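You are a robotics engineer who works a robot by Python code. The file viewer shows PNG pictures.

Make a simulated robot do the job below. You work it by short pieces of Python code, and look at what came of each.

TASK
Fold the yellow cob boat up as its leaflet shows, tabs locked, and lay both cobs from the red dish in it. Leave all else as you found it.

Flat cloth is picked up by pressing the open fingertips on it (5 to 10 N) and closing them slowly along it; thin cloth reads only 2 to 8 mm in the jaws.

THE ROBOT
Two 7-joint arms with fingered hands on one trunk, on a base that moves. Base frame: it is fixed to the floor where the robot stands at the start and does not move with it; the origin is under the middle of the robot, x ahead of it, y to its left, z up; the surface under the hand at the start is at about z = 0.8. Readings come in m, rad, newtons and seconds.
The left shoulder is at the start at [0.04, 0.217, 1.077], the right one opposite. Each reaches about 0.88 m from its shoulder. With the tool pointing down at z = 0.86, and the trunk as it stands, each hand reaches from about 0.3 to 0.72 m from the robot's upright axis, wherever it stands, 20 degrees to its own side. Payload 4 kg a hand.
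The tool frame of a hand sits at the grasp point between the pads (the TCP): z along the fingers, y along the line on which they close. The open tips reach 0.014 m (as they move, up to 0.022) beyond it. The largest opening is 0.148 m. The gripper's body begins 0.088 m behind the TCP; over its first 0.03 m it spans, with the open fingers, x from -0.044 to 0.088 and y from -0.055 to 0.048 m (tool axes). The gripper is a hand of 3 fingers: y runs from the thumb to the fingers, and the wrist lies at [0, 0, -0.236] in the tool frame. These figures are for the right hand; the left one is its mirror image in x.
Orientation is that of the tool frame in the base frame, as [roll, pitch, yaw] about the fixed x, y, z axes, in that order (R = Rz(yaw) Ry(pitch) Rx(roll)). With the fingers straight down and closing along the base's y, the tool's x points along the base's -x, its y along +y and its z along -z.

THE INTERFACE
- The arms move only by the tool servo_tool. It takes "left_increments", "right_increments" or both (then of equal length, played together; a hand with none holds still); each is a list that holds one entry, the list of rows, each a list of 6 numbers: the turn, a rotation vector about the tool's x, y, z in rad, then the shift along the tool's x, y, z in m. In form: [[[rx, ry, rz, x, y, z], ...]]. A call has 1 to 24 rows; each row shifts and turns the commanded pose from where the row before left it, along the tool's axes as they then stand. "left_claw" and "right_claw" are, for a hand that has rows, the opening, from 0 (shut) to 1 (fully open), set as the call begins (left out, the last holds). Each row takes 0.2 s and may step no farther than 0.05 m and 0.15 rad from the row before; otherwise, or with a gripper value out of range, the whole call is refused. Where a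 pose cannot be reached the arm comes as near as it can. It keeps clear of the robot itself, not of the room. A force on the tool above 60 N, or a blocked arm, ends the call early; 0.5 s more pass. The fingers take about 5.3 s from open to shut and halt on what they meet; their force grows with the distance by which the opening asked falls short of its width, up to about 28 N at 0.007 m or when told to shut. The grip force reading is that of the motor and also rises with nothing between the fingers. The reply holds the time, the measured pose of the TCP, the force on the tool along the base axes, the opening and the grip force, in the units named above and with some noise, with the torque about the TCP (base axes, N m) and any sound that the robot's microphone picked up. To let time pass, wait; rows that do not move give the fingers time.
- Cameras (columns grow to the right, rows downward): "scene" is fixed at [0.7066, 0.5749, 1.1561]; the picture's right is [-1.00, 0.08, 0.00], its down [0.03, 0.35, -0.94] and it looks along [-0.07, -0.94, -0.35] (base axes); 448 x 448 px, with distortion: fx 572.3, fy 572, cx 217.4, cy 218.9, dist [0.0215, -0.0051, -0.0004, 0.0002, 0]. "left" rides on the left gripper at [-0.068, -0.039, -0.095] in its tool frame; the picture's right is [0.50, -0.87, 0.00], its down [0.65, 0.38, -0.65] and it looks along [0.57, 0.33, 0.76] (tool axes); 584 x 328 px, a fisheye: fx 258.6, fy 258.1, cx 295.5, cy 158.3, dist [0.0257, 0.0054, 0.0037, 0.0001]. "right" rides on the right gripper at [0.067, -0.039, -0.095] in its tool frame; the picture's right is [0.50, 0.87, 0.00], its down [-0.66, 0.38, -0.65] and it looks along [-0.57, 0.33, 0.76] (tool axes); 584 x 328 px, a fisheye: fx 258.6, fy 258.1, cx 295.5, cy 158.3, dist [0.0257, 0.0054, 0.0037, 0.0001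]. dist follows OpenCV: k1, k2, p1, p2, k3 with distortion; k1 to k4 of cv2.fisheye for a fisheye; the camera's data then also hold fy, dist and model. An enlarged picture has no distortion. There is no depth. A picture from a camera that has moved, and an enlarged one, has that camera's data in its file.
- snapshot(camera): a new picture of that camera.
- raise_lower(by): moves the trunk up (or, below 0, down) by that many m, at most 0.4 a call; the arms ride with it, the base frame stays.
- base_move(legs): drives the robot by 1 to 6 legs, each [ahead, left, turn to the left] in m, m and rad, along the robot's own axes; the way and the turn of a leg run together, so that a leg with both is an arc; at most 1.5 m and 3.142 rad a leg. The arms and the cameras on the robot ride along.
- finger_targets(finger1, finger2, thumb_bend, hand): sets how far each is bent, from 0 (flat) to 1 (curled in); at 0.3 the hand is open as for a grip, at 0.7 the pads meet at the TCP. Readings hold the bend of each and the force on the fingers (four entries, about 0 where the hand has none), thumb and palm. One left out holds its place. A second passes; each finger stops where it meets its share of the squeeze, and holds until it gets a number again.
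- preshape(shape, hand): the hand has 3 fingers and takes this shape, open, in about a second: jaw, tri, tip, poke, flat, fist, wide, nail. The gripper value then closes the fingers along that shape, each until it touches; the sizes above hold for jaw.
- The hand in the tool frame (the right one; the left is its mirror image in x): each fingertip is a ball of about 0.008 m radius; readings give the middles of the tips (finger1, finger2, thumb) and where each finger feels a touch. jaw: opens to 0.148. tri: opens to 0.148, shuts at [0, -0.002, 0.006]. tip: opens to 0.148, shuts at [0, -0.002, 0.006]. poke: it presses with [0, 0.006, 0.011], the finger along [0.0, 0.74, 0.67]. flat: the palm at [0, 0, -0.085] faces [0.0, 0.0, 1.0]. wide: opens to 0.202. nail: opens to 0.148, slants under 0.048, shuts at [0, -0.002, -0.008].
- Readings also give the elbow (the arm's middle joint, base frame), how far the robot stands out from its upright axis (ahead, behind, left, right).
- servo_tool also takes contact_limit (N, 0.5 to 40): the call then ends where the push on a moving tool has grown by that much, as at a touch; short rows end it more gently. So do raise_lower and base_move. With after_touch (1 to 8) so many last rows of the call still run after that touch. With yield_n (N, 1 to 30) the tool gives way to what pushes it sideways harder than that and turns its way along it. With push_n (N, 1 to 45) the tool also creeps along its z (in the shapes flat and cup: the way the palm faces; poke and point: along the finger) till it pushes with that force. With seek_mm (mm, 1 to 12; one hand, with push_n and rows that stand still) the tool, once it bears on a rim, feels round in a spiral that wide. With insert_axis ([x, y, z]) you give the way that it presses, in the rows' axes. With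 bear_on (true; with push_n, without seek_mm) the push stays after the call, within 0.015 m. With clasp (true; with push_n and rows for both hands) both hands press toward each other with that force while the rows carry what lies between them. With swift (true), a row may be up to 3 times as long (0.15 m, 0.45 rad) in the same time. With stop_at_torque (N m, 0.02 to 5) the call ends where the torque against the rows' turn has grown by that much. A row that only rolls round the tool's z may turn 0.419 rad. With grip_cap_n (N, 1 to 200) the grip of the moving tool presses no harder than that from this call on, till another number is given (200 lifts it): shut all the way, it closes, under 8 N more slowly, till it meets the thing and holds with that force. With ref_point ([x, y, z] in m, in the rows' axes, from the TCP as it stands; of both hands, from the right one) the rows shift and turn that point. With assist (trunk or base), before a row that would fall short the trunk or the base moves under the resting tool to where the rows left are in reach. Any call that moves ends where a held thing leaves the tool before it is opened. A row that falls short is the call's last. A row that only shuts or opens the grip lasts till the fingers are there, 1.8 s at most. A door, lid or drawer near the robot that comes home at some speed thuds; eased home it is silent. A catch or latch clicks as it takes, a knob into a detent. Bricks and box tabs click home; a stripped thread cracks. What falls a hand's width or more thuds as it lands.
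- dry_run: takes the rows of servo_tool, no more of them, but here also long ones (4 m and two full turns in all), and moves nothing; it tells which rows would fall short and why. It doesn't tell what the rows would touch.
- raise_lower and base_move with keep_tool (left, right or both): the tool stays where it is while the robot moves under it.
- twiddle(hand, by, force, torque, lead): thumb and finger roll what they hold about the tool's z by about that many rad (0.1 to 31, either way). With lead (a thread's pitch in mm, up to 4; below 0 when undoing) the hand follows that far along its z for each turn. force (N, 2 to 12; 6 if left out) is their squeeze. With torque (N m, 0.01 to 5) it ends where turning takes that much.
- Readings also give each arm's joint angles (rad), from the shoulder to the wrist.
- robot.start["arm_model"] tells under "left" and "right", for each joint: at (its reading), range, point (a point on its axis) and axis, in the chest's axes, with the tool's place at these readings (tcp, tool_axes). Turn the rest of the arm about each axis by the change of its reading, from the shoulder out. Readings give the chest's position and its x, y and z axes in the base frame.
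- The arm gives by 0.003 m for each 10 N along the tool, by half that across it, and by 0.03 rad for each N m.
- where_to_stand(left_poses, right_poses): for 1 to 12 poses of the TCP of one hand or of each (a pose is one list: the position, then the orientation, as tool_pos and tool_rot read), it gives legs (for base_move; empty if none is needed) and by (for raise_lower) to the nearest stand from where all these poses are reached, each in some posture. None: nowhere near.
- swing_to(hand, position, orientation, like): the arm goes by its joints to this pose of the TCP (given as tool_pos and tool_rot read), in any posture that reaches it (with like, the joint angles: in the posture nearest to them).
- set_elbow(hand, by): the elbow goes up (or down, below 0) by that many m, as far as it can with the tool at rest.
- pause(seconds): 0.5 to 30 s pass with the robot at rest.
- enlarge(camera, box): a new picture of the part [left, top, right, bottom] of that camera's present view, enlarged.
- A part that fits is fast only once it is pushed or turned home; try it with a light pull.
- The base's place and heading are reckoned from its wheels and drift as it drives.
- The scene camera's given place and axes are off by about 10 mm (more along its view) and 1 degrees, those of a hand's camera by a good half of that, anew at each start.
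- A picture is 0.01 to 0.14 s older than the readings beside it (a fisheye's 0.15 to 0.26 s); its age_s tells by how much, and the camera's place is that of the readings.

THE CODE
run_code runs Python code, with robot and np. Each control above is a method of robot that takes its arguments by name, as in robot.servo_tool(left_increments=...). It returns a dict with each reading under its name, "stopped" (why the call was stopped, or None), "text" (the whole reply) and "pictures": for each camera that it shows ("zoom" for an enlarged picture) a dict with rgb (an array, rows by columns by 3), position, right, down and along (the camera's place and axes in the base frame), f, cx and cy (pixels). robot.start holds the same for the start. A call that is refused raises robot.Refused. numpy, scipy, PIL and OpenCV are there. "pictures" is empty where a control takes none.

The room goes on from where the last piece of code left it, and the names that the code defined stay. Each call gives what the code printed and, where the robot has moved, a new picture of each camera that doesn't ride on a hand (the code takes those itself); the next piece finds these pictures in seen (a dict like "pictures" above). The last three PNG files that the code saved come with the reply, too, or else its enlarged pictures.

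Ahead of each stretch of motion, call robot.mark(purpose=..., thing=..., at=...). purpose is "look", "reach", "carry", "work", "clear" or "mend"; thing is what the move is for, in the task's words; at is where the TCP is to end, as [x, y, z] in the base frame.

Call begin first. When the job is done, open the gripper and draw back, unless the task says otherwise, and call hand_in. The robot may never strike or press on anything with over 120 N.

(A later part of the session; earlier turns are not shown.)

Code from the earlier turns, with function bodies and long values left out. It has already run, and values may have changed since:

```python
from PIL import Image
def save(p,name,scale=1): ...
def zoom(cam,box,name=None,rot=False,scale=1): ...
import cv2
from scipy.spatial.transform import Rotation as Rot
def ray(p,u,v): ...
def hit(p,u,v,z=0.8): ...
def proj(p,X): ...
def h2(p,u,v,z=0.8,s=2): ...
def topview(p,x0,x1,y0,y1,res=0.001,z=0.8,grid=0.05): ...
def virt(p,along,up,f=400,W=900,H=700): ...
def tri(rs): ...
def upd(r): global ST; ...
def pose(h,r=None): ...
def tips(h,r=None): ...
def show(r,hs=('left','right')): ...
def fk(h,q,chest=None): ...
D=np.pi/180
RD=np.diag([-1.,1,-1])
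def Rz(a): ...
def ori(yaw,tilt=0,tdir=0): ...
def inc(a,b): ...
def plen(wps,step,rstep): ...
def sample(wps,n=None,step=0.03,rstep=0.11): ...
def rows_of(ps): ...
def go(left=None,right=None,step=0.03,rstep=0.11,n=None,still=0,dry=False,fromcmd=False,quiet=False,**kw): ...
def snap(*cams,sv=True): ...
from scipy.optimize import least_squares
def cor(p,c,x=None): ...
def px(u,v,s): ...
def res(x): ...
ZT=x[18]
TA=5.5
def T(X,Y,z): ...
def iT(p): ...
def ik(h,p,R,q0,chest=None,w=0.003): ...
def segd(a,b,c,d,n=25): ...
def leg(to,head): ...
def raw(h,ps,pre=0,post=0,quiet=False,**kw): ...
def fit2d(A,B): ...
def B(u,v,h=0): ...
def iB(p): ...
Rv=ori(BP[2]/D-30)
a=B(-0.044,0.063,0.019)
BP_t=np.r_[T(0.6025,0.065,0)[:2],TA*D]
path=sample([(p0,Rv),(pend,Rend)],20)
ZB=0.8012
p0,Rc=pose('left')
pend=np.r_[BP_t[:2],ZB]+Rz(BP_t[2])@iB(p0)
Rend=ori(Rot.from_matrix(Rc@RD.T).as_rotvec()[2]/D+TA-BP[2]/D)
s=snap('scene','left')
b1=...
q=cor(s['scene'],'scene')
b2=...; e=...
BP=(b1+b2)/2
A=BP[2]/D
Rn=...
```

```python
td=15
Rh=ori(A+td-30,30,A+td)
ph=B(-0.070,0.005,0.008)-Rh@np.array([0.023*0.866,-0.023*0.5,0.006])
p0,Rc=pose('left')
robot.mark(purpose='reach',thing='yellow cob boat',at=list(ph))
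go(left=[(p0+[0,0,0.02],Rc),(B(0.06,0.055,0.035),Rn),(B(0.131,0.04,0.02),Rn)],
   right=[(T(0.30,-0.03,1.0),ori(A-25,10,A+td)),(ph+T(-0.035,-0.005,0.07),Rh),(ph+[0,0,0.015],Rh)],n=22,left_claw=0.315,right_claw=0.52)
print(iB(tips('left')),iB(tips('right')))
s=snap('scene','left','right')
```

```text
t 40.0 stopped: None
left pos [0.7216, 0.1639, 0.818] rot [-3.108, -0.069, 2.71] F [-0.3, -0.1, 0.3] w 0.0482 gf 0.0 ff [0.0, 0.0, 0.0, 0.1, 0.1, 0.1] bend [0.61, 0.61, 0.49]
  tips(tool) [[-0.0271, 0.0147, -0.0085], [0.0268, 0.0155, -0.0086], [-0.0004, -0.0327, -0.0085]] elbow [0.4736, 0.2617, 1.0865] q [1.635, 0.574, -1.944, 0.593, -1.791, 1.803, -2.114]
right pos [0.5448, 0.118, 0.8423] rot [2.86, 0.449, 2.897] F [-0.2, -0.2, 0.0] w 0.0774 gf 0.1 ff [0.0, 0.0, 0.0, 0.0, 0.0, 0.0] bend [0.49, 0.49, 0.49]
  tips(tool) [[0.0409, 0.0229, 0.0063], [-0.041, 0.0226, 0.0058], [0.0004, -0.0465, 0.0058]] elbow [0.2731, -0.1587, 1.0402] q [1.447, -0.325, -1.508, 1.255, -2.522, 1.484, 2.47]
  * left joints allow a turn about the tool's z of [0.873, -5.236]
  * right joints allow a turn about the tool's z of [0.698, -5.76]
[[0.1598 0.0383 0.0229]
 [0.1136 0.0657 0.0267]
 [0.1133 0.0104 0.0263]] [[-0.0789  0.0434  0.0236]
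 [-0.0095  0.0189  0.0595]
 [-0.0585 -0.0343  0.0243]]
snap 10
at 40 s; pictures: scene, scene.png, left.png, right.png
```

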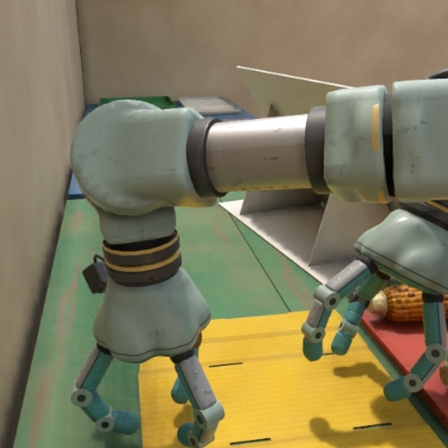

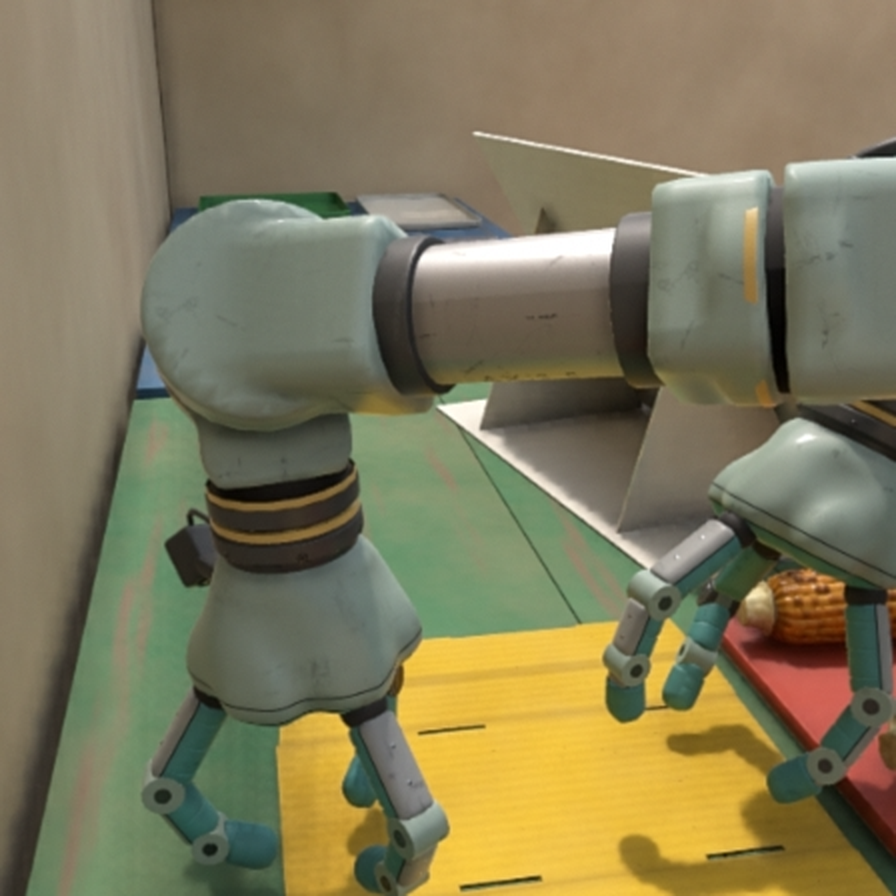

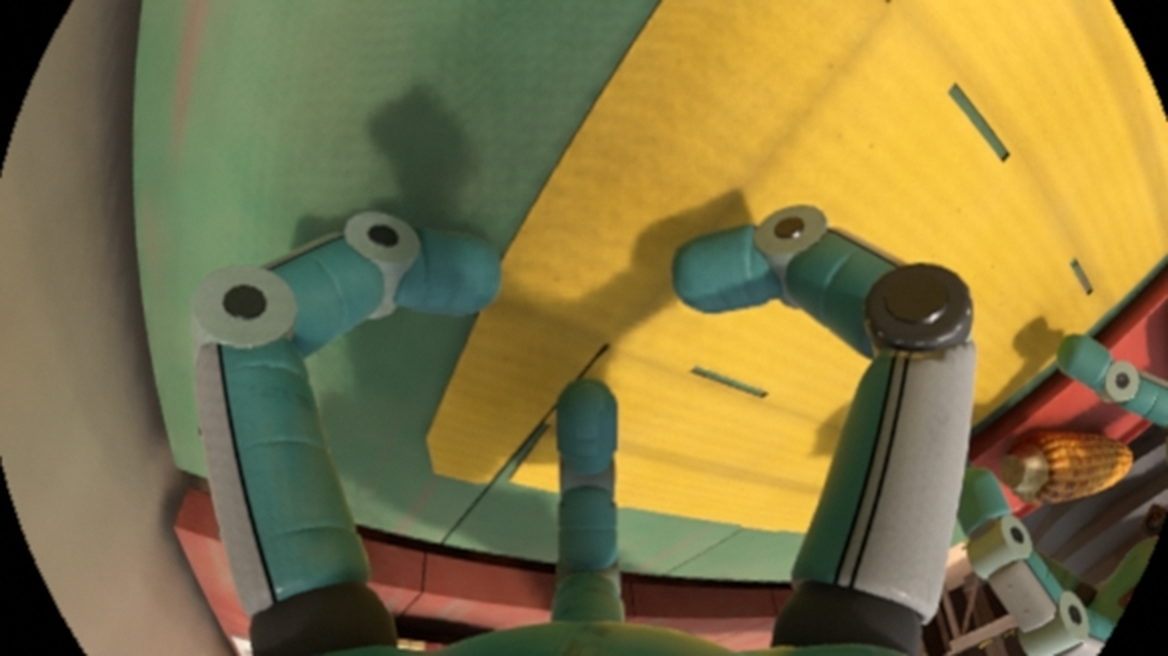

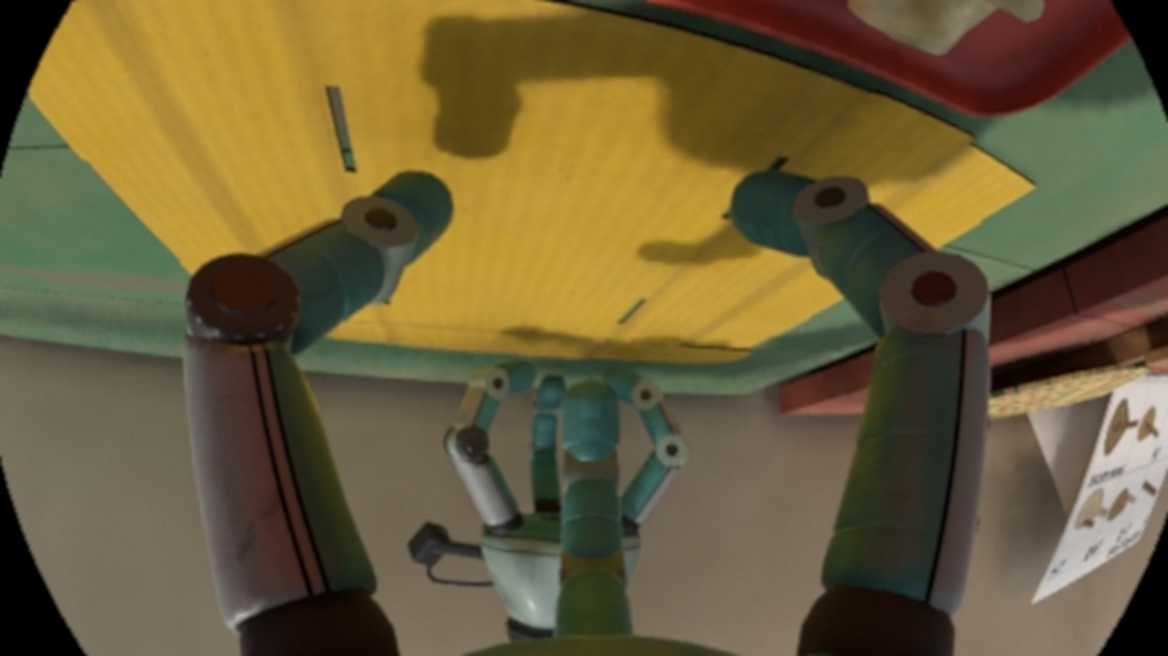

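```python
def down_axis(h): return [float(x) for x in pose(h)[1].T@np.array([0,0,-1.])]
robot.mark(purpose='work',thing='yellow cob boat',at=list(ph))
go(right=[(ph+[0,0,0.001],Rh)],left=[(B(0.1315,0.04,0.008),Rn)],n=4)
try:
    raw('right',None,pre=7,push_n=12,bear_on=True,insert_axis=down_axis('right'))
except robot.Refused as ex:
    print('refused',ex)
print(iB(tips('right')))
raw('left',None,pre=7,push_n=3,bear_on=True)
print(iB(tips('left')))
s=snap('scene','left','right',sv=False)
Zw=zoom('scene',[90,368,170,448],'z1.png',False,2)
Zx=zoom('left',[190,80,290,180],'z2.png',False,1.5)
save(s['right'],'z3.png',2)
```

```text
t 41.2 stopped: None
left pos [0.7257, 0.1676, 0.8087] rot [-3.102, -0.058, 2.702] F [0.1, 0.0, 0.8] w 0.0482 gf 0.0 ff [0.0, 0.1, 0.0, 0.1, 0.0, 0.0] bend [0.61, 0.61, 0.49]
  tips(tool) [[-0.0271, 0.0147, -0.0085], [0.0268, 0.0155, -0.0086], [-0.0004, -0.0327, -0.0085]] elbow [0.4757, 0.2624, 1.0804] q [1.616, 0.572, -1.934, 0.572, -1.78, 1.784, -2.129]
right pos [0.5415, 0.1185, 0.8297] rot [2.861, 0.449, 2.909] F [1.1, -0.2, 2.3] w 0.077 gf 0.1 ff [0.1, 0.0, 0.0, 0.1, 1.8, 0.0] bend [0.49, 0.49, 0.49]
  tips(tool) [[0.0409, 0.0229, 0.0063], [-0.041, 0.0226, 0.0058], [0.0005, -0.0466, 0.0066]] elbow [0.2754, -0.1579, 1.0309] q [1.421, -0.319, -1.524, 1.265, -2.538, 1.47, 2.477]
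  * right_touch [None, None, [0.0047, -0.0494, 0.0137]]
  * left joints allow a turn about the tool's z of [0.873, -5.236]
  * right joints allow a turn about the tool's z of [0.698, -5.76]
t 42.9 stopped: None
right pos [0.5412, 0.1189, 0.8292] rot [2.868, 0.453, 2.913] F [-0.3, -1.5, 12.1] w 0.0767 gf 0.0 ff [5.4, 0.0, 0.0, 0.1, 6.8, 0.0] bend [0.49, 0.49, 0.49]
  tips(tool) [[0.0403, 0.0236, 0.0065], [-0.041, 0.0226, 0.0058], [0.0005, -0.0466, 0.0066]] elbow [0.2748, -0.1539, 1.0267] q [1.421, -0.325, -1.525, 1.255, -2.534, 1.47, 2.468]
  * left_mean force [0.02, 0.21, -0.2]
  * right_mean force [-0.05, -1.53, 10.29]
  * right_still pressing with 12
  * right_touch [[0.0425, 0.0204, 0.0151], None, [0.0052, -0.0494, 0.0145]]
  * right joints allow a turn about the tool's z of [0.698, -5.76]
[[-0.0821  0.0446  0.0105]
 [-0.0131  0.0208  0.0464]
 [-0.0612 -0.0333  0.0107]]
t 44.6 stopped: None
left pos [0.7236, 0.1687, 0.8016] rot [-3.104, -0.058, 2.702] F [0.5, 0.2, 0.5] w 0.0483 gf 0.0 ff [1.1, 0.0, 0.0, 0.0, 0.0, 0.0] bend [0.61, 0.61, 0.49]
  tips(tool) [[-0.0271, 0.0147, -0.0085], [0.0268, 0.0155, -0.0086], [-0.0004, -0.0327, -0.0085]] elbow [0.4745, 0.262, 1.0743] q [1.6, 0.569, -1.929, 0.564, -1.777, 1.768, -2.129]
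  * left_mean force [0.13, -0.24, 0.03]
  * left_still pressing with 3
  * left_touch [[-0.0235, 0.0158, -0.0002], None, None]
  * right_mean force [-0.31, -1.42, 12.27]
  * right_still pressing with 12
  * right_touch [[0.043, 0.0189, 0.0149], None, [0.0054, -0.0511, 0.0146]]
  * left joints allow a turn about the tool's z of [0.873, -5.236]
[[0.1622 0.0428 0.0068]
 [0.1161 0.0705 0.01  ]
 [0.1154 0.0152 0.0101]]
snap 11
at 45 s; pictures: scene, z1.png, z2.png, z3.png
```

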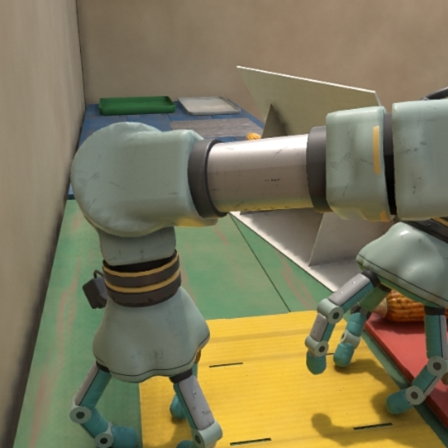

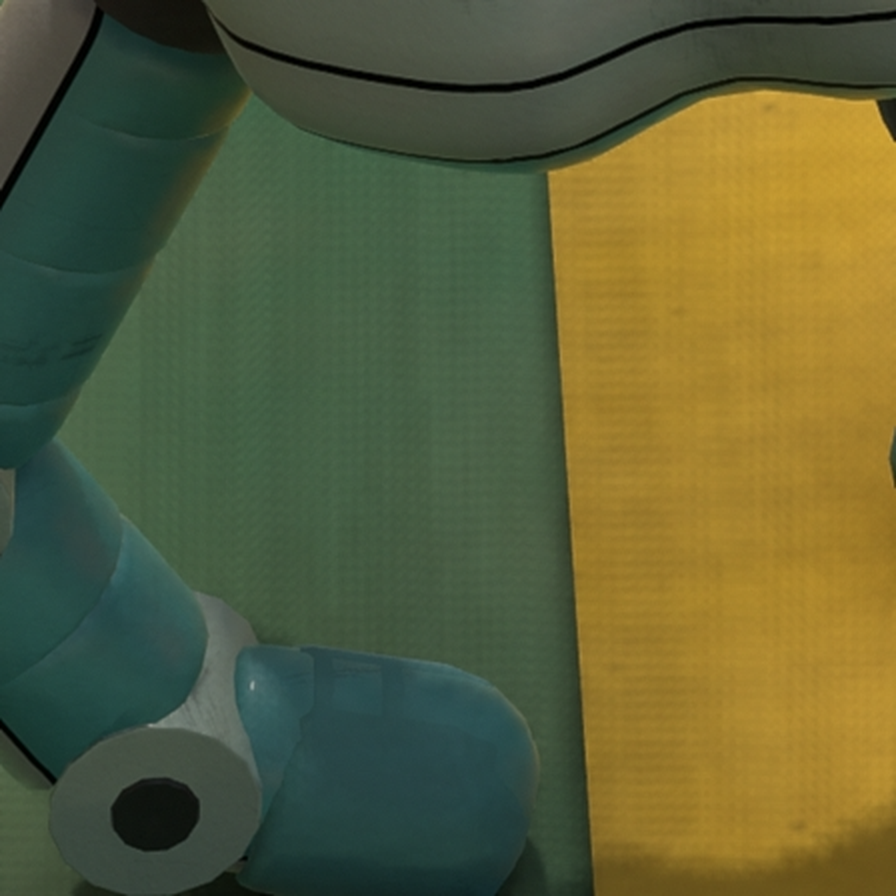

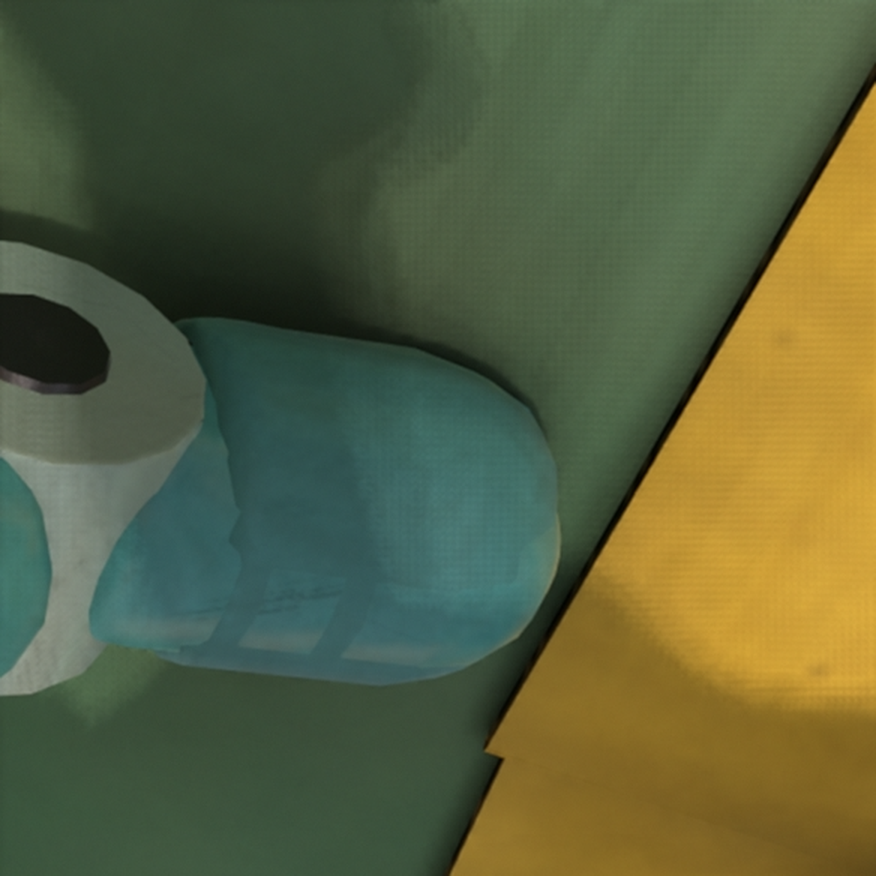

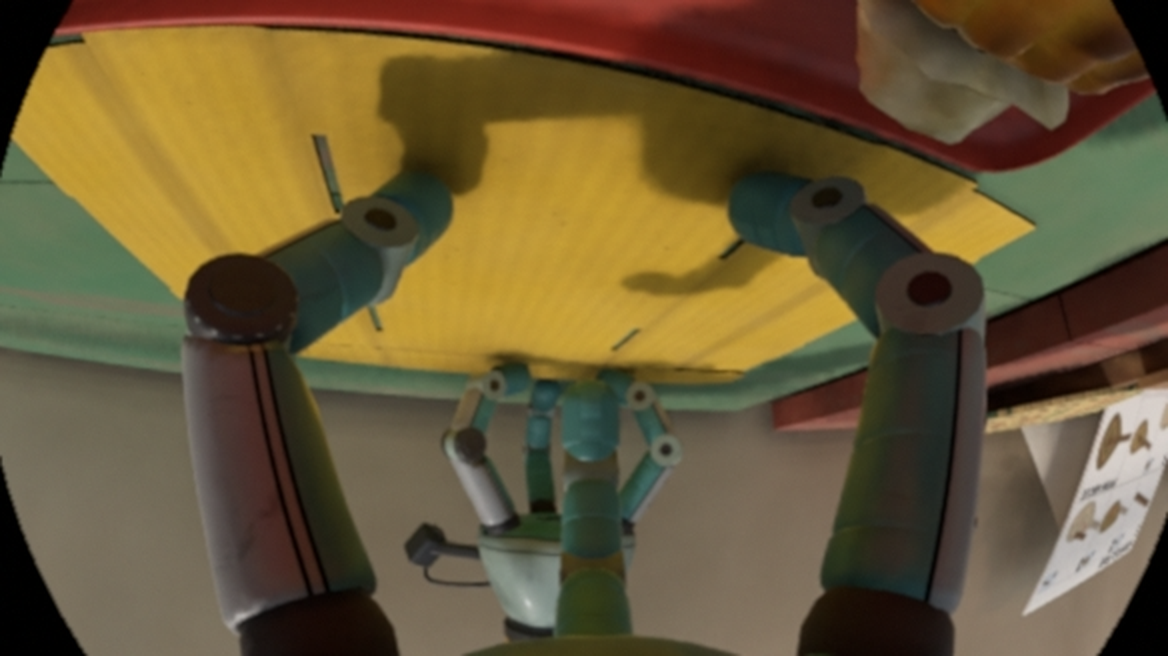

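```python
def U(u,v=0,h=0): return Rz(BP[2])@np.array([u,v,h],float)
p0,Rc=pose('left')
robot.mark(purpose='work',thing='yellow cob boat',at=list(p0+U(-0.010)))
raw('left',sample([(p0,Rc),(p0+U(-0.0105),Rc)],6),pre=1,post=2,push_n=3,bear_on=True,insert_axis=down_axis('left'))
print(iB(tips('left')))
s=snap('scene','left','right',sv=False)
Zw=zoom('scene',[90,368,170,448],'z1.png',False,2)
Zx=zoom('left',[190,80,290,180],'z2.png',False,1.5)
```

```text
t 47.0 stopped: None
left pos [0.7148, 0.1666, 0.8045] rot [-3.108, -0.053, 2.699] F [4.0, 0.3, 4.1] w 0.0489 gf 0.0 ff [5.6, 0.0, 0.0, 0.0, 0.0, 0.1] bend [0.6, 0.61, 0.49]
  tips(tool) [[-0.0291, 0.0163, -0.0074], [0.0276, 0.016, -0.0088], [-0.0001, -0.0316, -0.0075]] elbow [0.4731, 0.2847, 1.083] q [1.623, 0.63, -1.92, 0.717, -1.792, 1.731, -2.023]
  * left_mean force [3.56, 0.66, 5.04]
  * left_still pressing with 3
  * left_touch [[-0.0244, 0.0146, -0.0001], None, None]
  * right_mean force [-0.48, -1.67, 11.83]
  * right_still pressing with 12
  * right_touch [[0.0435, 0.0193, 0.0157], None, [0.0046, -0.0499, 0.0136]]
  * left joints allow a turn about the tool's z of [0.873, -5.061]
[[0.1557 0.0417 0.0086]
 [0.1068 0.0701 0.013 ]
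 [0.1065 0.015  0.0118]]
snap 12
at 47 s; pictures: scene, z1.png, z2.png
```

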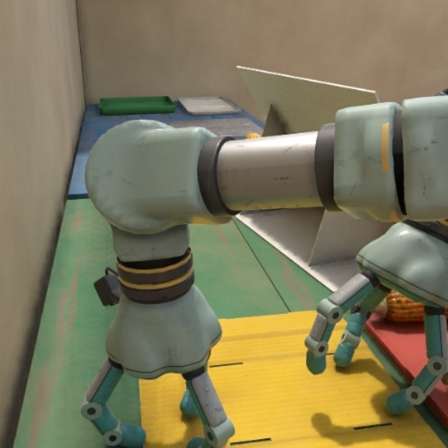

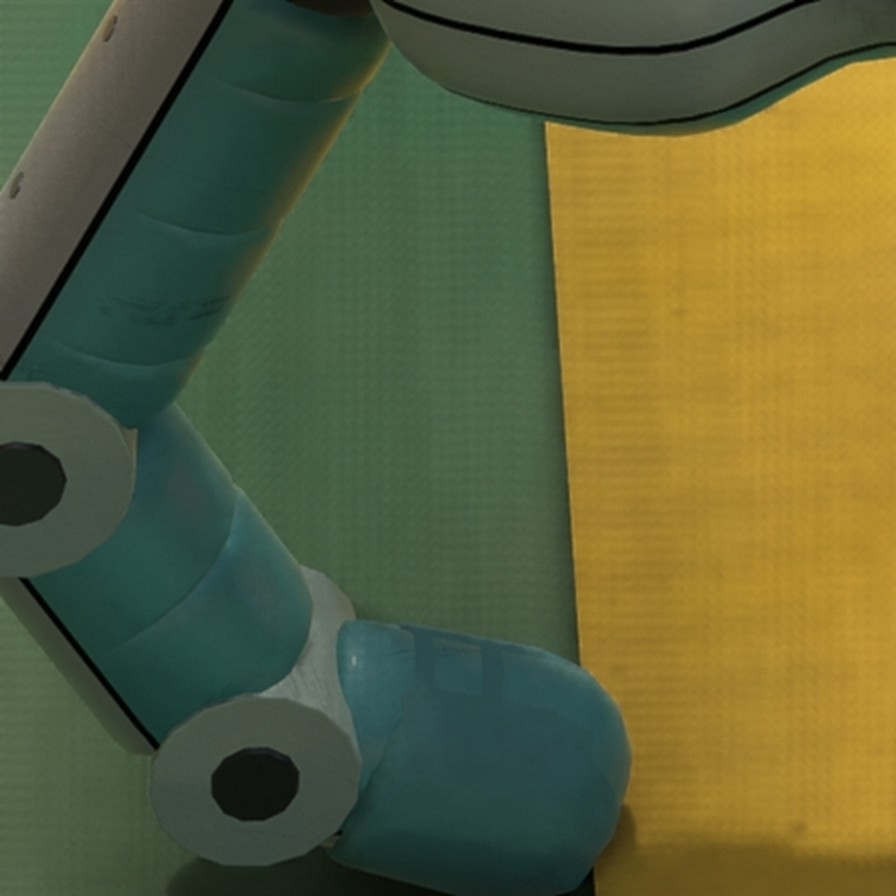

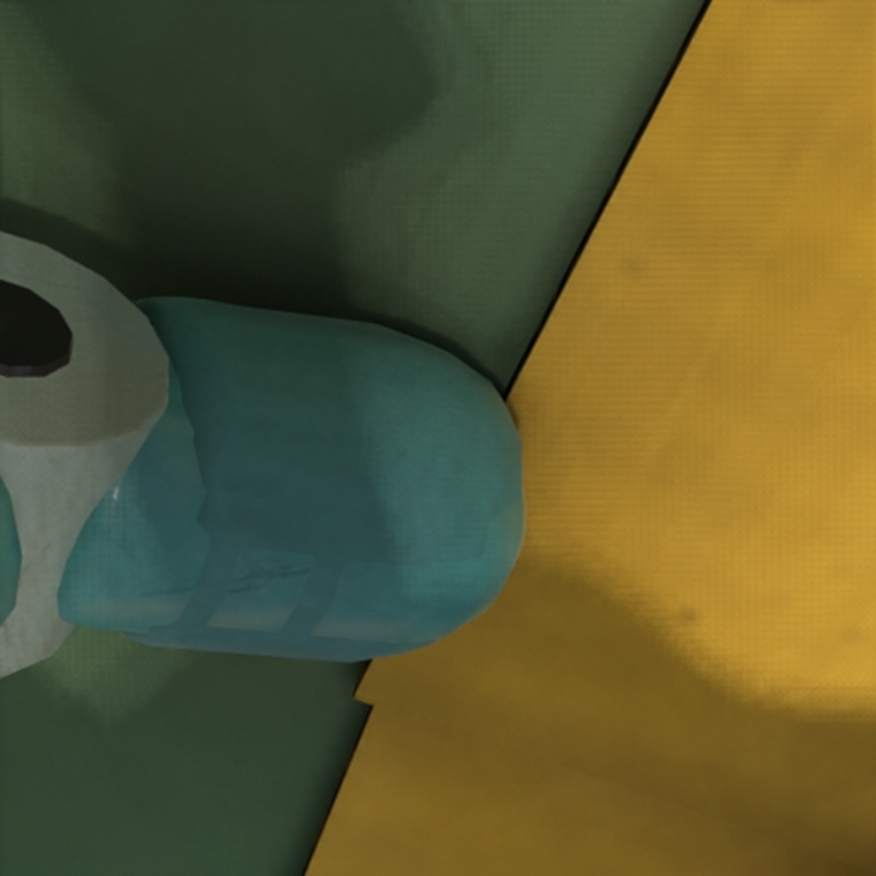

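```python
def rel(h,ds,**kw):
    p,R=pose(h);ps=[(p,R)]
    for d in ds: ps.append((ps[-1][0]+U(*d),R))
    return raw(h,ps,**kw)
rel('left',[(-.001,0,0),(-.0005,0,.0015),(-.0003,0,.002),(-.0003,0,.002),(-.0005,0,.002)],post=2)
print(iB(tips('left')))
s=snap('scene','left','right',sv=False)
Zw=zoom('scene',[90,368,170,448],'z1.png',False,2)
Zx=zoom('left',[190,80,290,180],'z2.png',False,1.5)
```

```text
t 48.5 stopped: None
left pos [0.7123, 0.167, 0.8095] rot [-3.103, -0.056, 2.702] F [7.1, 2.2, 0.0] w 0.0492 gf 0.0 ff [7.3, 0.0, 0.0, 0.0, 0.0, 0.0] bend [0.59, 0.61, 0.49]
  tips(tool) [[-0.0289, 0.0181, -0.0078], [0.0276, 0.016, -0.0088], [-0.0001, -0.0316, -0.0075]] elbow [0.4721, 0.2866, 1.0848] q [1.639, 0.641, -1.925, 0.745, -1.798, 1.744, -2.011]
  * left_mean force [6.4, 1.74, 0.02]
  * left_touch [[-0.0276, 0.0132, 0.0006], None, None]
  * right_mean force [-1.26, -1.33, 12.4]
  * right_still pressing with 12
  * right_touch [[0.0431, 0.0194, 0.0149], None, [0.0044, -0.0502, 0.0136]]
  * left joints allow a turn about the tool's z of [0.873, -5.061]
[[0.154  0.0441 0.0138]
 [0.1043 0.0707 0.018 ]
 [0.1042 0.0156 0.017 ]]
snap 13
at 49 s; pictures: scene, z1.png, z2.png
```

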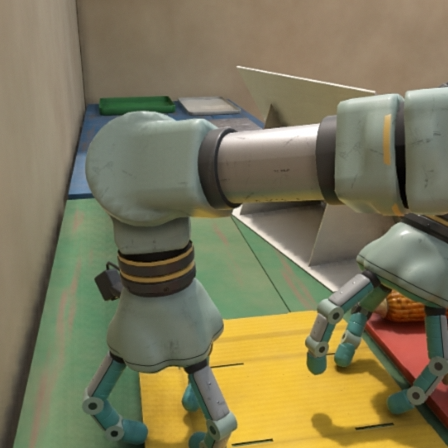

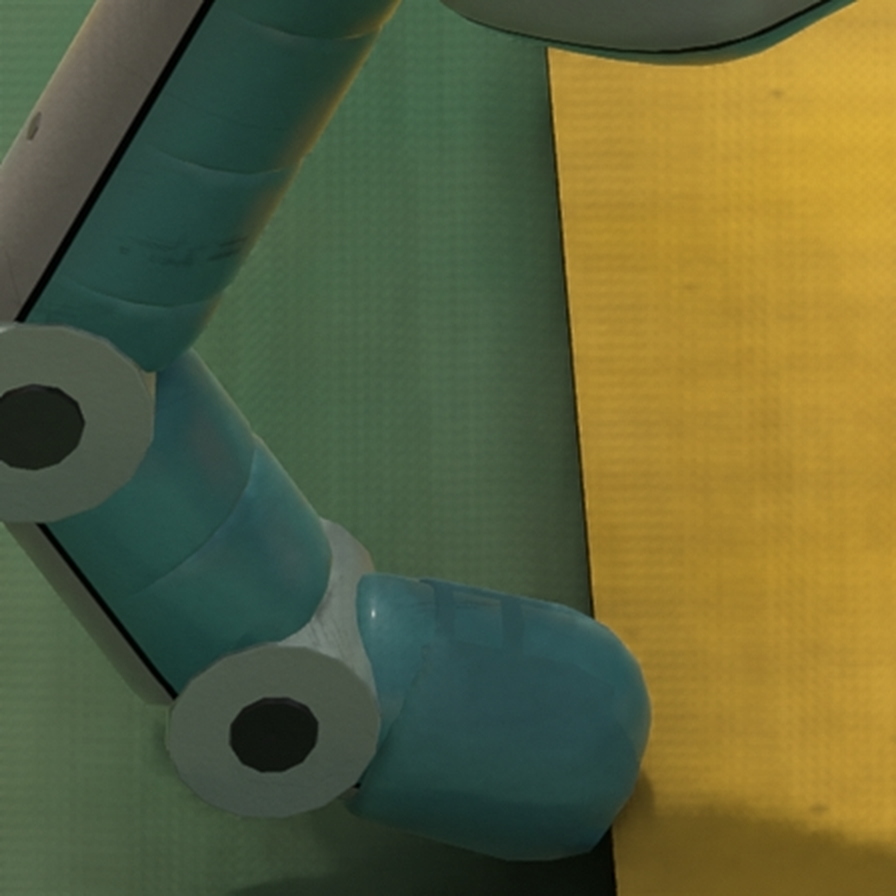

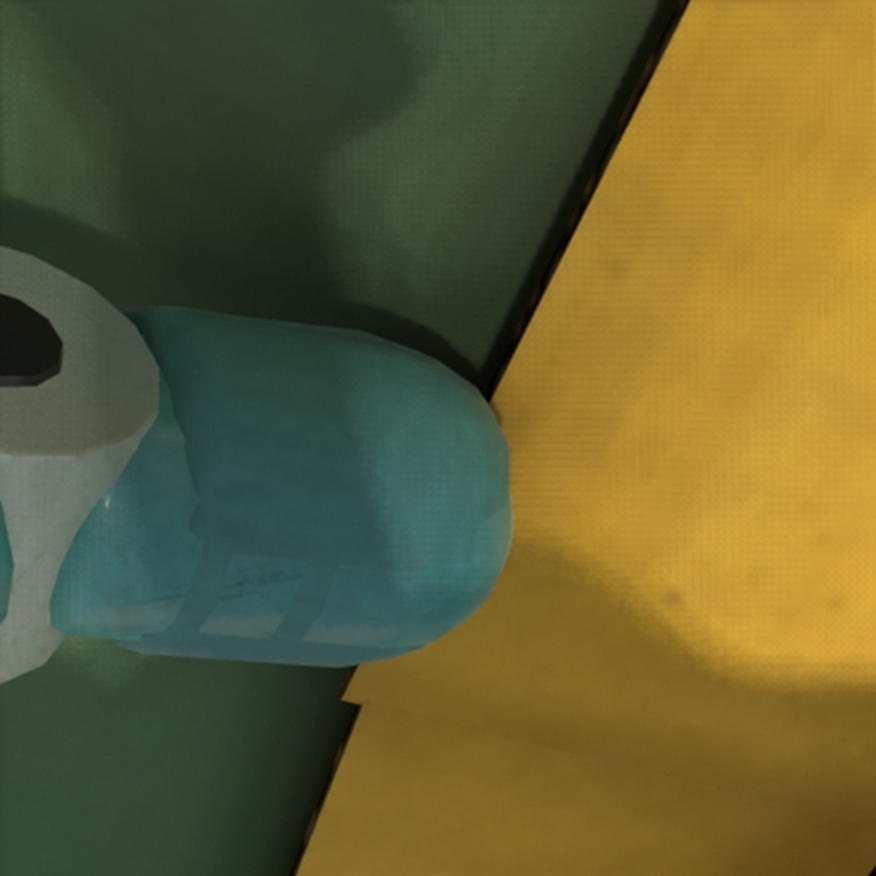

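```python
def arc(a0,a1,r0,r1,n,dirn=(1,0)):
    a=np.linspace(a0,a1,n+1)*D;r=np.linspace(r0,r1,n+1)
    Pq=np.c_[r*np.cos(a)*dirn[0],r*np.cos(a)*dirn[1],r*np.sin(a)]
    return [tuple(x) for x in np.diff(Pq,axis=0)]
ds=arc(7,65,0.040,0.0405,9)
robot.mark(purpose='work',thing='yellow cob boat',at=list(pose('left')[0]+U(*np.sum(ds,0))))
rel('left',ds)
print(iB(tips('left')))
s=snap('scene','left','right')
```

```text
t 51.1 stopped: None
left pos [0.6876, 0.1662, 0.8421] rot [-3.105, -0.051, 2.701] F [4.3, 2.0, 4.7] w 0.0469 gf 0.1 ff [5.7, 0.0, 0.1, 0.0, 0.1, 0.0] bend [0.62, 0.61, 0.49]
  tips(tool) [[-0.0263, 0.015, -0.0082], [0.0276, 0.016, -0.0088], [0.0007, -0.0324, -0.0091]] elbow [0.4667, 0.3187, 1.1141] q [1.731, 0.726, -1.934, 0.976, -1.831, 1.772, -1.887]
  * left_touch [[-0.0223, 0.0138, 0.0004], None, None]
  * right_still pressing with 12
  * right_touch [[0.0436, 0.0201, 0.0152], None, [0.0054, -0.0496, 0.0143]]
  * left joints allow a turn about the tool's z of [1.047, -5.061]
[[0.1255 0.0441 0.0472]
 [0.0796 0.0721 0.0505]
 [0.0785 0.0167 0.0512]]
snap 14
at 52 s; pictures: scene, scene.png, left.png, right.png
```

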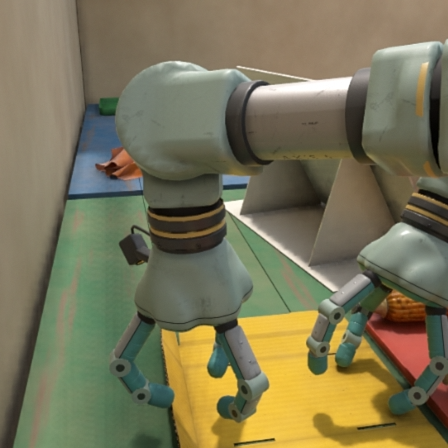

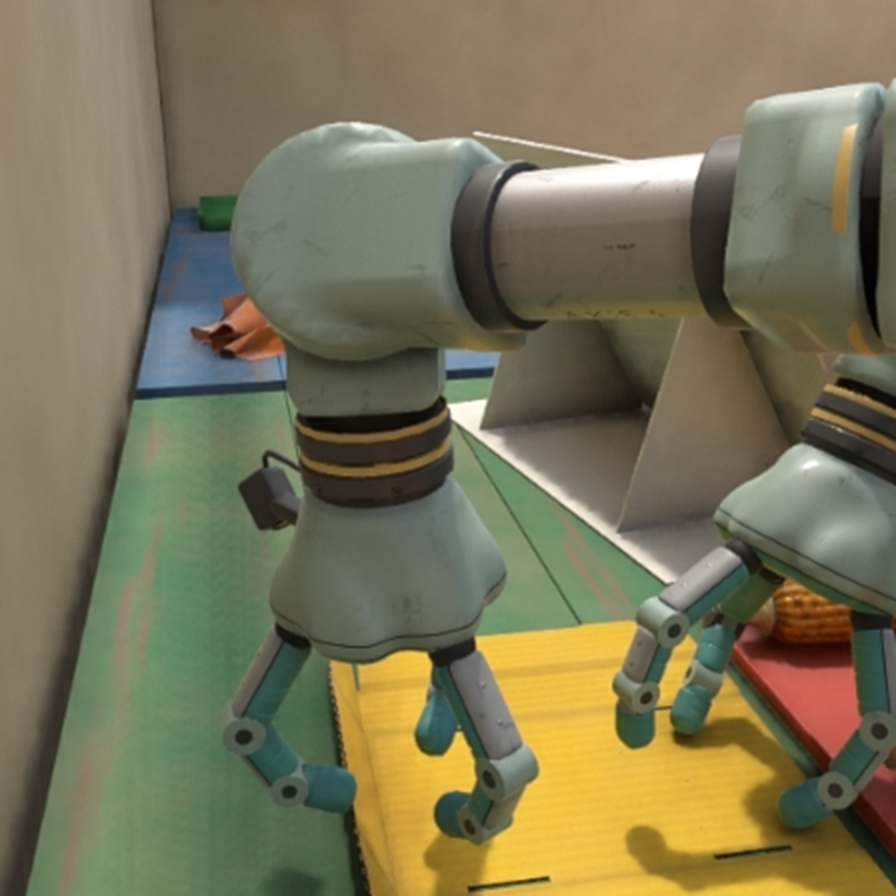

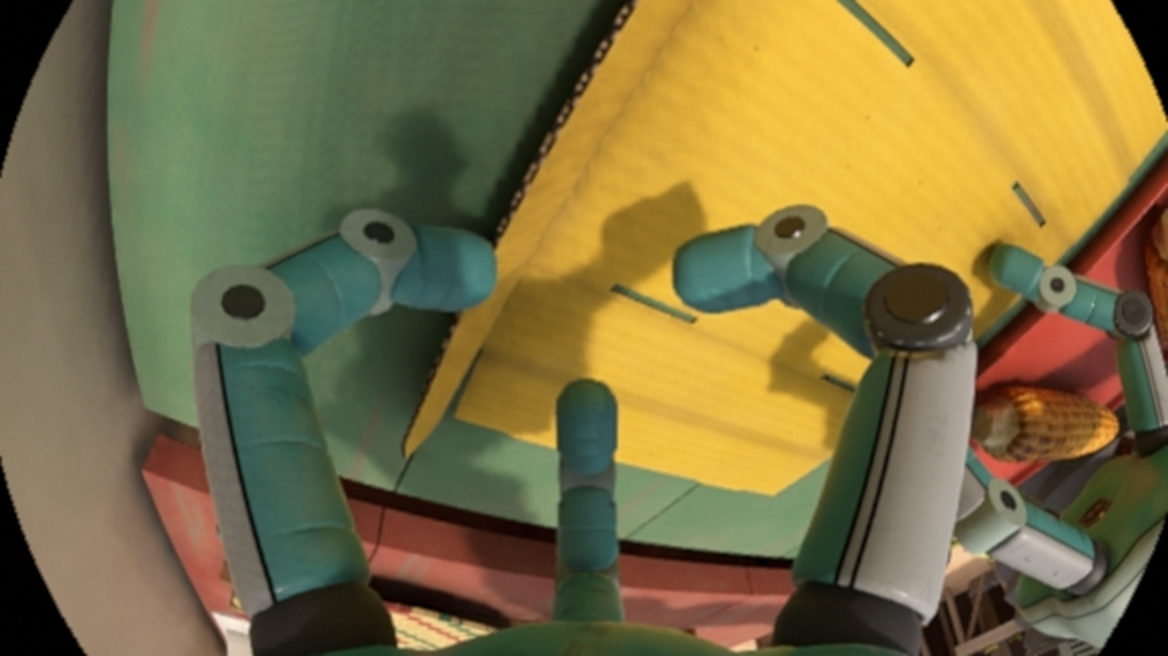

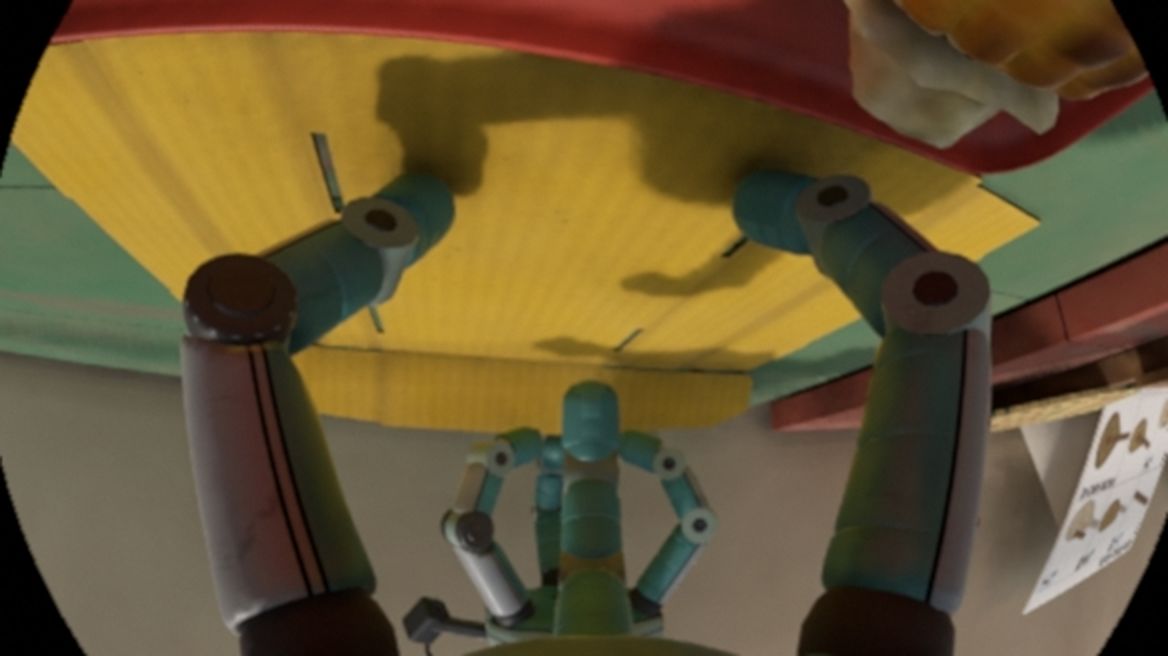

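```python
ds=arc(63,116,0.0405,0.0408,8)
robot.mark(purpose='work',thing='yellow cob boat',at=list(pose('left')[0]+U(*np.sum(ds,0))))
rel('left',ds,post=3)
print(iB(tips('left')),iB(tips('right')))
s=snap('scene','left','right')
```

```text
t 55.0 stopped: None
left pos [0.6531, 0.1616, 0.8392] rot [-3.102, -0.058, 2.7] F [-0.3, -0.7, -0.3] w 0.0478 gf 0.1 ff [0.1, 0.1, 0.0, 0.1, 0.0, 0.0] bend [0.61, 0.61, 0.49]
  tips(tool) [[-0.0271, 0.0163, -0.0074], [0.0276, 0.016, -0.0088], [0.0007, -0.0324, -0.0091]] elbow [0.46, 0.3494, 1.114] q [1.754, 0.81, -1.92, 1.216, -1.857, 1.747, -1.717]
  * left_mean force [-0.26, -0.34, -0.19]
  * right_mean force [-1.86, -0.47, 12.39]
  * right_still pressing with 12
  * right_touch [[0.0429, 0.0204, 0.0145], None, [0.0055, -0.0509, 0.0141]]
  * left joints allow a turn about the tool's z of [1.222, -5.061]
[[0.0921 0.0432 0.0432]
 [0.0449 0.0705 0.0477]
 [0.0438 0.0152 0.0484]] [[-0.0842  0.0458  0.011 ]
 [-0.015   0.0217  0.0461]
 [-0.0626 -0.0327  0.0099]]
snap 15
at 55 s; pictures: scene, scene.png, left.png, right.png
```

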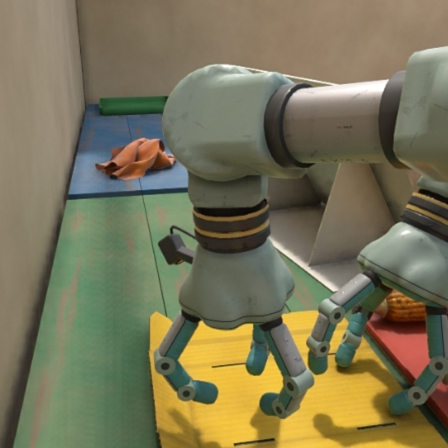

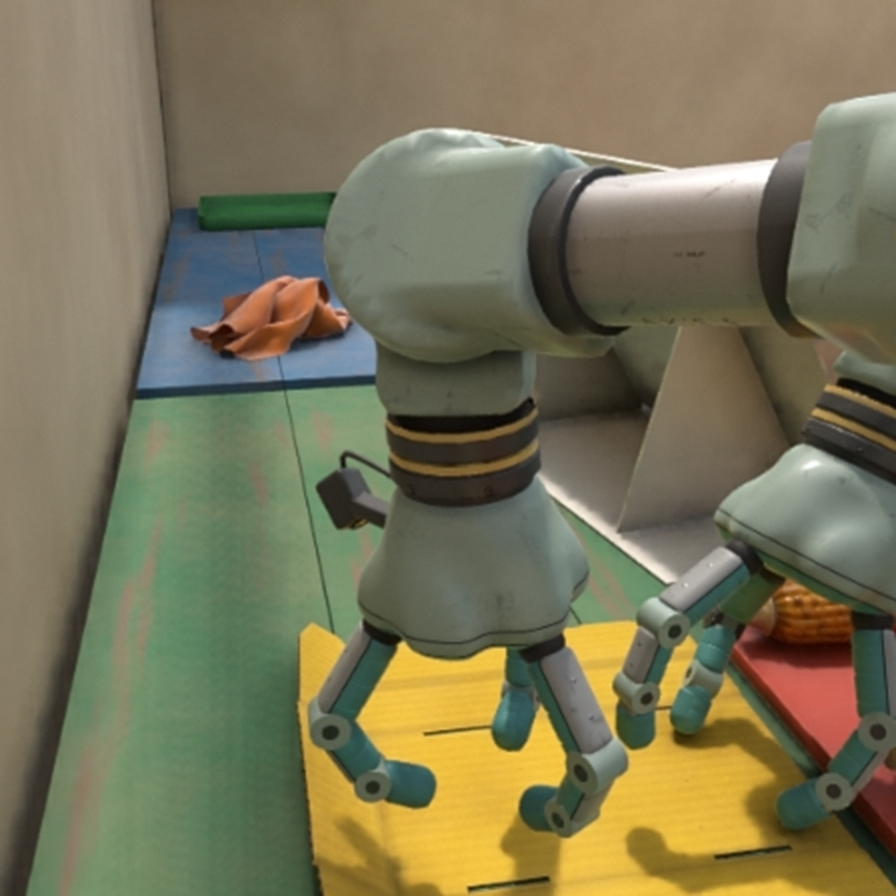

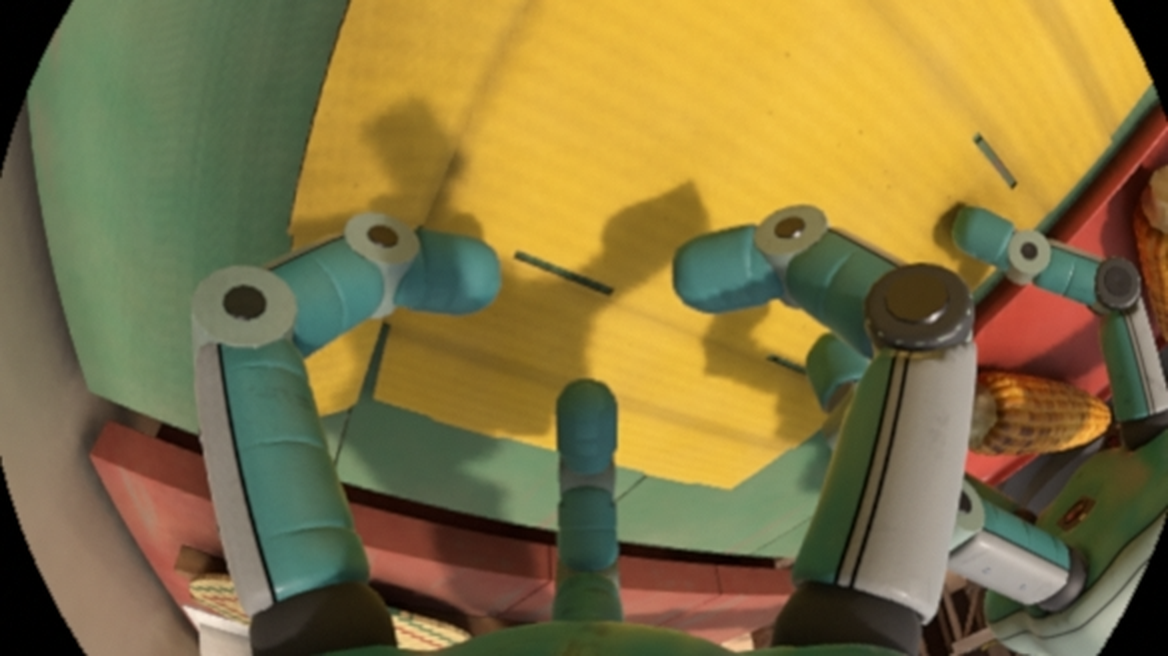

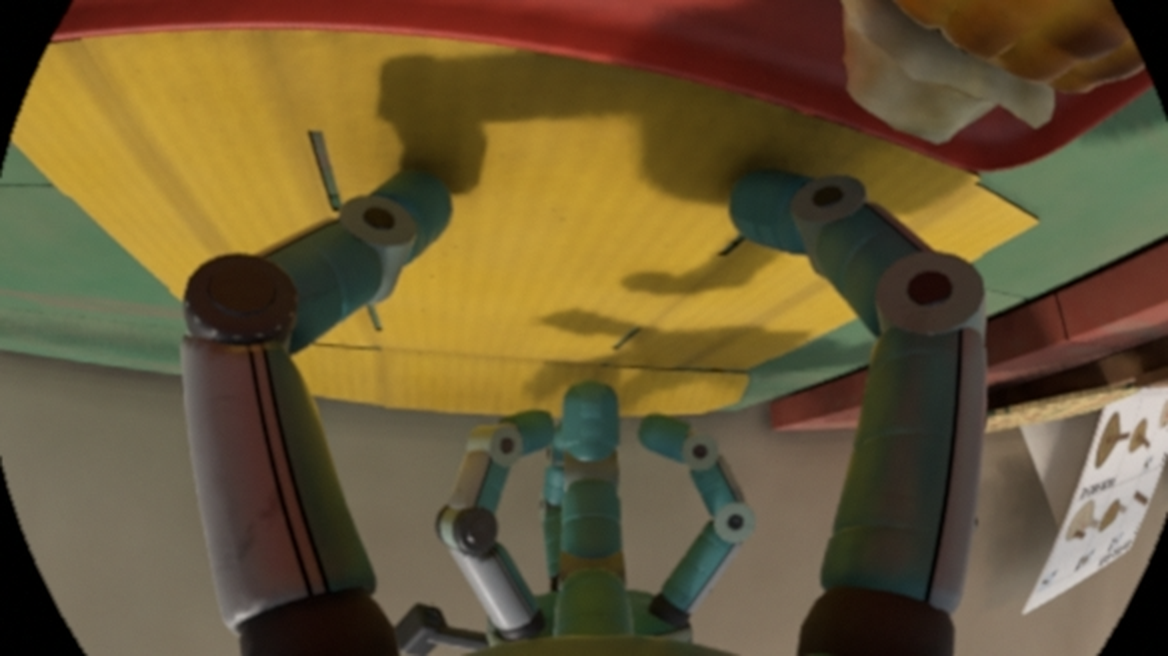

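```python
def Rx(a): return Rot.from_rotvec([a,0,0]).as_matrix()
def Ry(a): return Rot.from_rotvec([0,a,0]).as_matrix()
UH=0.1065;VH=0.0645;VE=0.0618;V1=0.1075;V2=0.1130
ANG=dict(end=0,earL=0,earR=0,wL=0,sL=0,iL=0,wR=0,sR=0,iR=0)
def pan(name,uv,a=None):
    """flat coordinates (u,v) on a panel -> blank frame"""
    a=a or ANG; X=np.c_[np.atleast_2d(np.array(uv,float)),np.zeros(len(np.atleast_2d(uv)))]
    def rot(X,R,o): return (X-o)@R.T+o
    if name=='base': return X
    if name.startswith('ear'):
        sg=1 if name[-1]=='L' else -1; X=rot(X,Rx(sg*a[name]*D),np.array([0,sg*VE,0])); name='end'
    if name=='end': return rot(X,Ry(-a['end']*D),np.array([UH,0,0]))
    sd=name[-1];sg=1 if sd=='L' else -1
    if name[0]=='i': X=rot(X,Rx(sg*a['i'+sd]*D),np.array([0,sg*V2,0]))
    if name[0] in 'is': X=rot(X,Rx(sg*a['s'+sd]*D),np.array([0,sg*V1,0]))
    return rot(X,Rx(sg*a['w'+sd]*D),np.array([0,sg*VH,0]))
OUT={'base':[[(-UH,-VH),(UH,-VH),(UH,VH),(-UH,VH)]]+[[(su*.0383,sv*.0593),(su*.075,sv*.0593)] for su in(1,-1) for sv in(1,-1)],'end':[[(UH,-VE),(.1495,-VE),(.1495,VE),(UH,VE)]]}
for sd,sg in(('L',1),('R',-1)):
    m=lambda L:[[(u,sg*v) for u,v in L]]
    OUT['ear'+sd]=m([(.1083,VE),(.148,VE),(.143,.1387),(.1322,.1635),(.112,.1635),(.1083,.1596)])
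    OUT['w'+sd]=m([(-UH,VH),(UH,VH),(UH,V1),(-UH,V1)])
    OUT['s'+sd]=m([(-.1037,V1),(.1037,V1),(.1037,V2),(-.1037,V2)])
    OUT['i'+sd]=m([(-.1037,V2),(.1037,V2),(.1005,.1555),(.0738,.1555),(.072,.1577),(.0414,.1577),(.0394,.1555),(-.0394,.1555),(-.0414,.1577),(-.072,.1577),(-.0738,.1555),(-.1005,.1555)])
def W(X,bp=None):
    bp=BP if bp is None else bp
    return np.array([bp[0],bp[1],ZB])+np.asarray(X)@Rz(bp[2]).T
def overlay(p,c,name,sc=2):
    im=np.array(Image.fromarray(p['rgb']).resize((int(p['rgb'].shape[1]*sc),int(p['rgb'].shape[0]*sc)),Image.LANCZOS)); q=cor(p,c)
    for k,Ls in OUT.items():
        for L in Ls:
            X=W(pan(k,L));X=np.vstack([np.linspace(X[i],X[(i+1)%len(X)],8) for i in range(len(X))])
            uv=(proj(q,X)+.5)*sc-.5
            cv2.polylines(im,[np.int32(np.clip(uv,-5000,5000)*16)],False,(255,0,255) if k[0] in 'ei' else (0,0,255),1,cv2.LINE_AA,4)
    Image.fromarray(im).save(name)
def fitm(obs,free,pose_free=True):
    """obs: (cam,picture,scale,(u,v) pixel,panel,flat point or (flat point, flat point) for a line)"""
    global BP
    def f(x):
        bp=x[:3] if pose_free else BP; a=dict(ANG);a.update(zip(free,x[3:]));o=list((x[:3]-BP)*[0.05,0.05,0.005])+[(a[k]-ANG[k])*1e-6 for k in free]
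        for c,p,sc,uv,k,fl in obs:
            q=cor(p,c);d=ray(q,*px(*uv,sc));X=W(pan(k,fl,a),bp)
            if len(X)==1: o+=list(np.cross(X[0]-q['position'],d))
            else:
                n=np.cross(d,X[1]-X[0]);o+=[(X[0]-q['position'])@n/np.linalg.norm(n),0,0]
        return np.array(o)
    so=least_squares(f,np.r_[BP,[ANG[k] for k in free]],x_scale=np.r_[.001,.001,.01,np.ones(len(free))])
    if pose_free: BP=so.x[:3]
    ANG.update(zip(free,[float(v) for v in so.x[3:]]))
    print('BP',iT(B(0,0)),round(BP[2]/D,2),{k:round(v,1) for k,v in ANG.items()},'res mm',np.round(np.linalg.norm(so.fun[3+len(free):].reshape(-1,3),axis=1)*1000,1))
Sx,Lx,Rr=s['scene'],s['left'],s['right'];ANG['end']=40
fitm([('scene',Sx,2,(424,734),'base',(.075,-.0593)),('scene',Sx,2,(468,889),'base',(.075,.0593)),('scene',Sx,2,(550,880),'base',(.0383,.0593)),('scene',Sx,2,(715,857),'base',(-.0383,.0593)),('scene',Sx,2,(792,848),'base',(-.075,.0593)),
('left',Lx,2,(516,256),'base',(.075,.0593)),('left',Lx,2,(612,291),'base',(.0383,.0593)),('left',Lx,2,(977,135),'base',(-.0383,-.0593)),('left',Lx,2,(1015,186),'base',(-.075,-.0593)),
('scene',Sx,2,(300,632),'earR',(.143,-.1387)),('scene',Sx,2,(313,622),'earR',(.1322,-.1635)),('left',Lx,2,(287,234),'end',(.1495,VE))],['end'])
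overlay(Sx,'scene','z1.png');overlay(Lx,'left','z2.png');overlay(Rr,'right','z3.png')
```

```text
BP [0.6028 0.0558 0.8012] 5.06 {'end': 40.9, 'earL': 0, 'earR': 0, 'wL': 0, 'sL': 0, 'iL': 0, 'wR': 0, 'sR': 0, 'iR': 0} res mm [0.1 0.4 0.6 0.4 0.5 1.5 0.3 0.3 0.5 0.3 0.7 0.1]
at 55 s; pictures: z1.png, z2.png, z3.png
```

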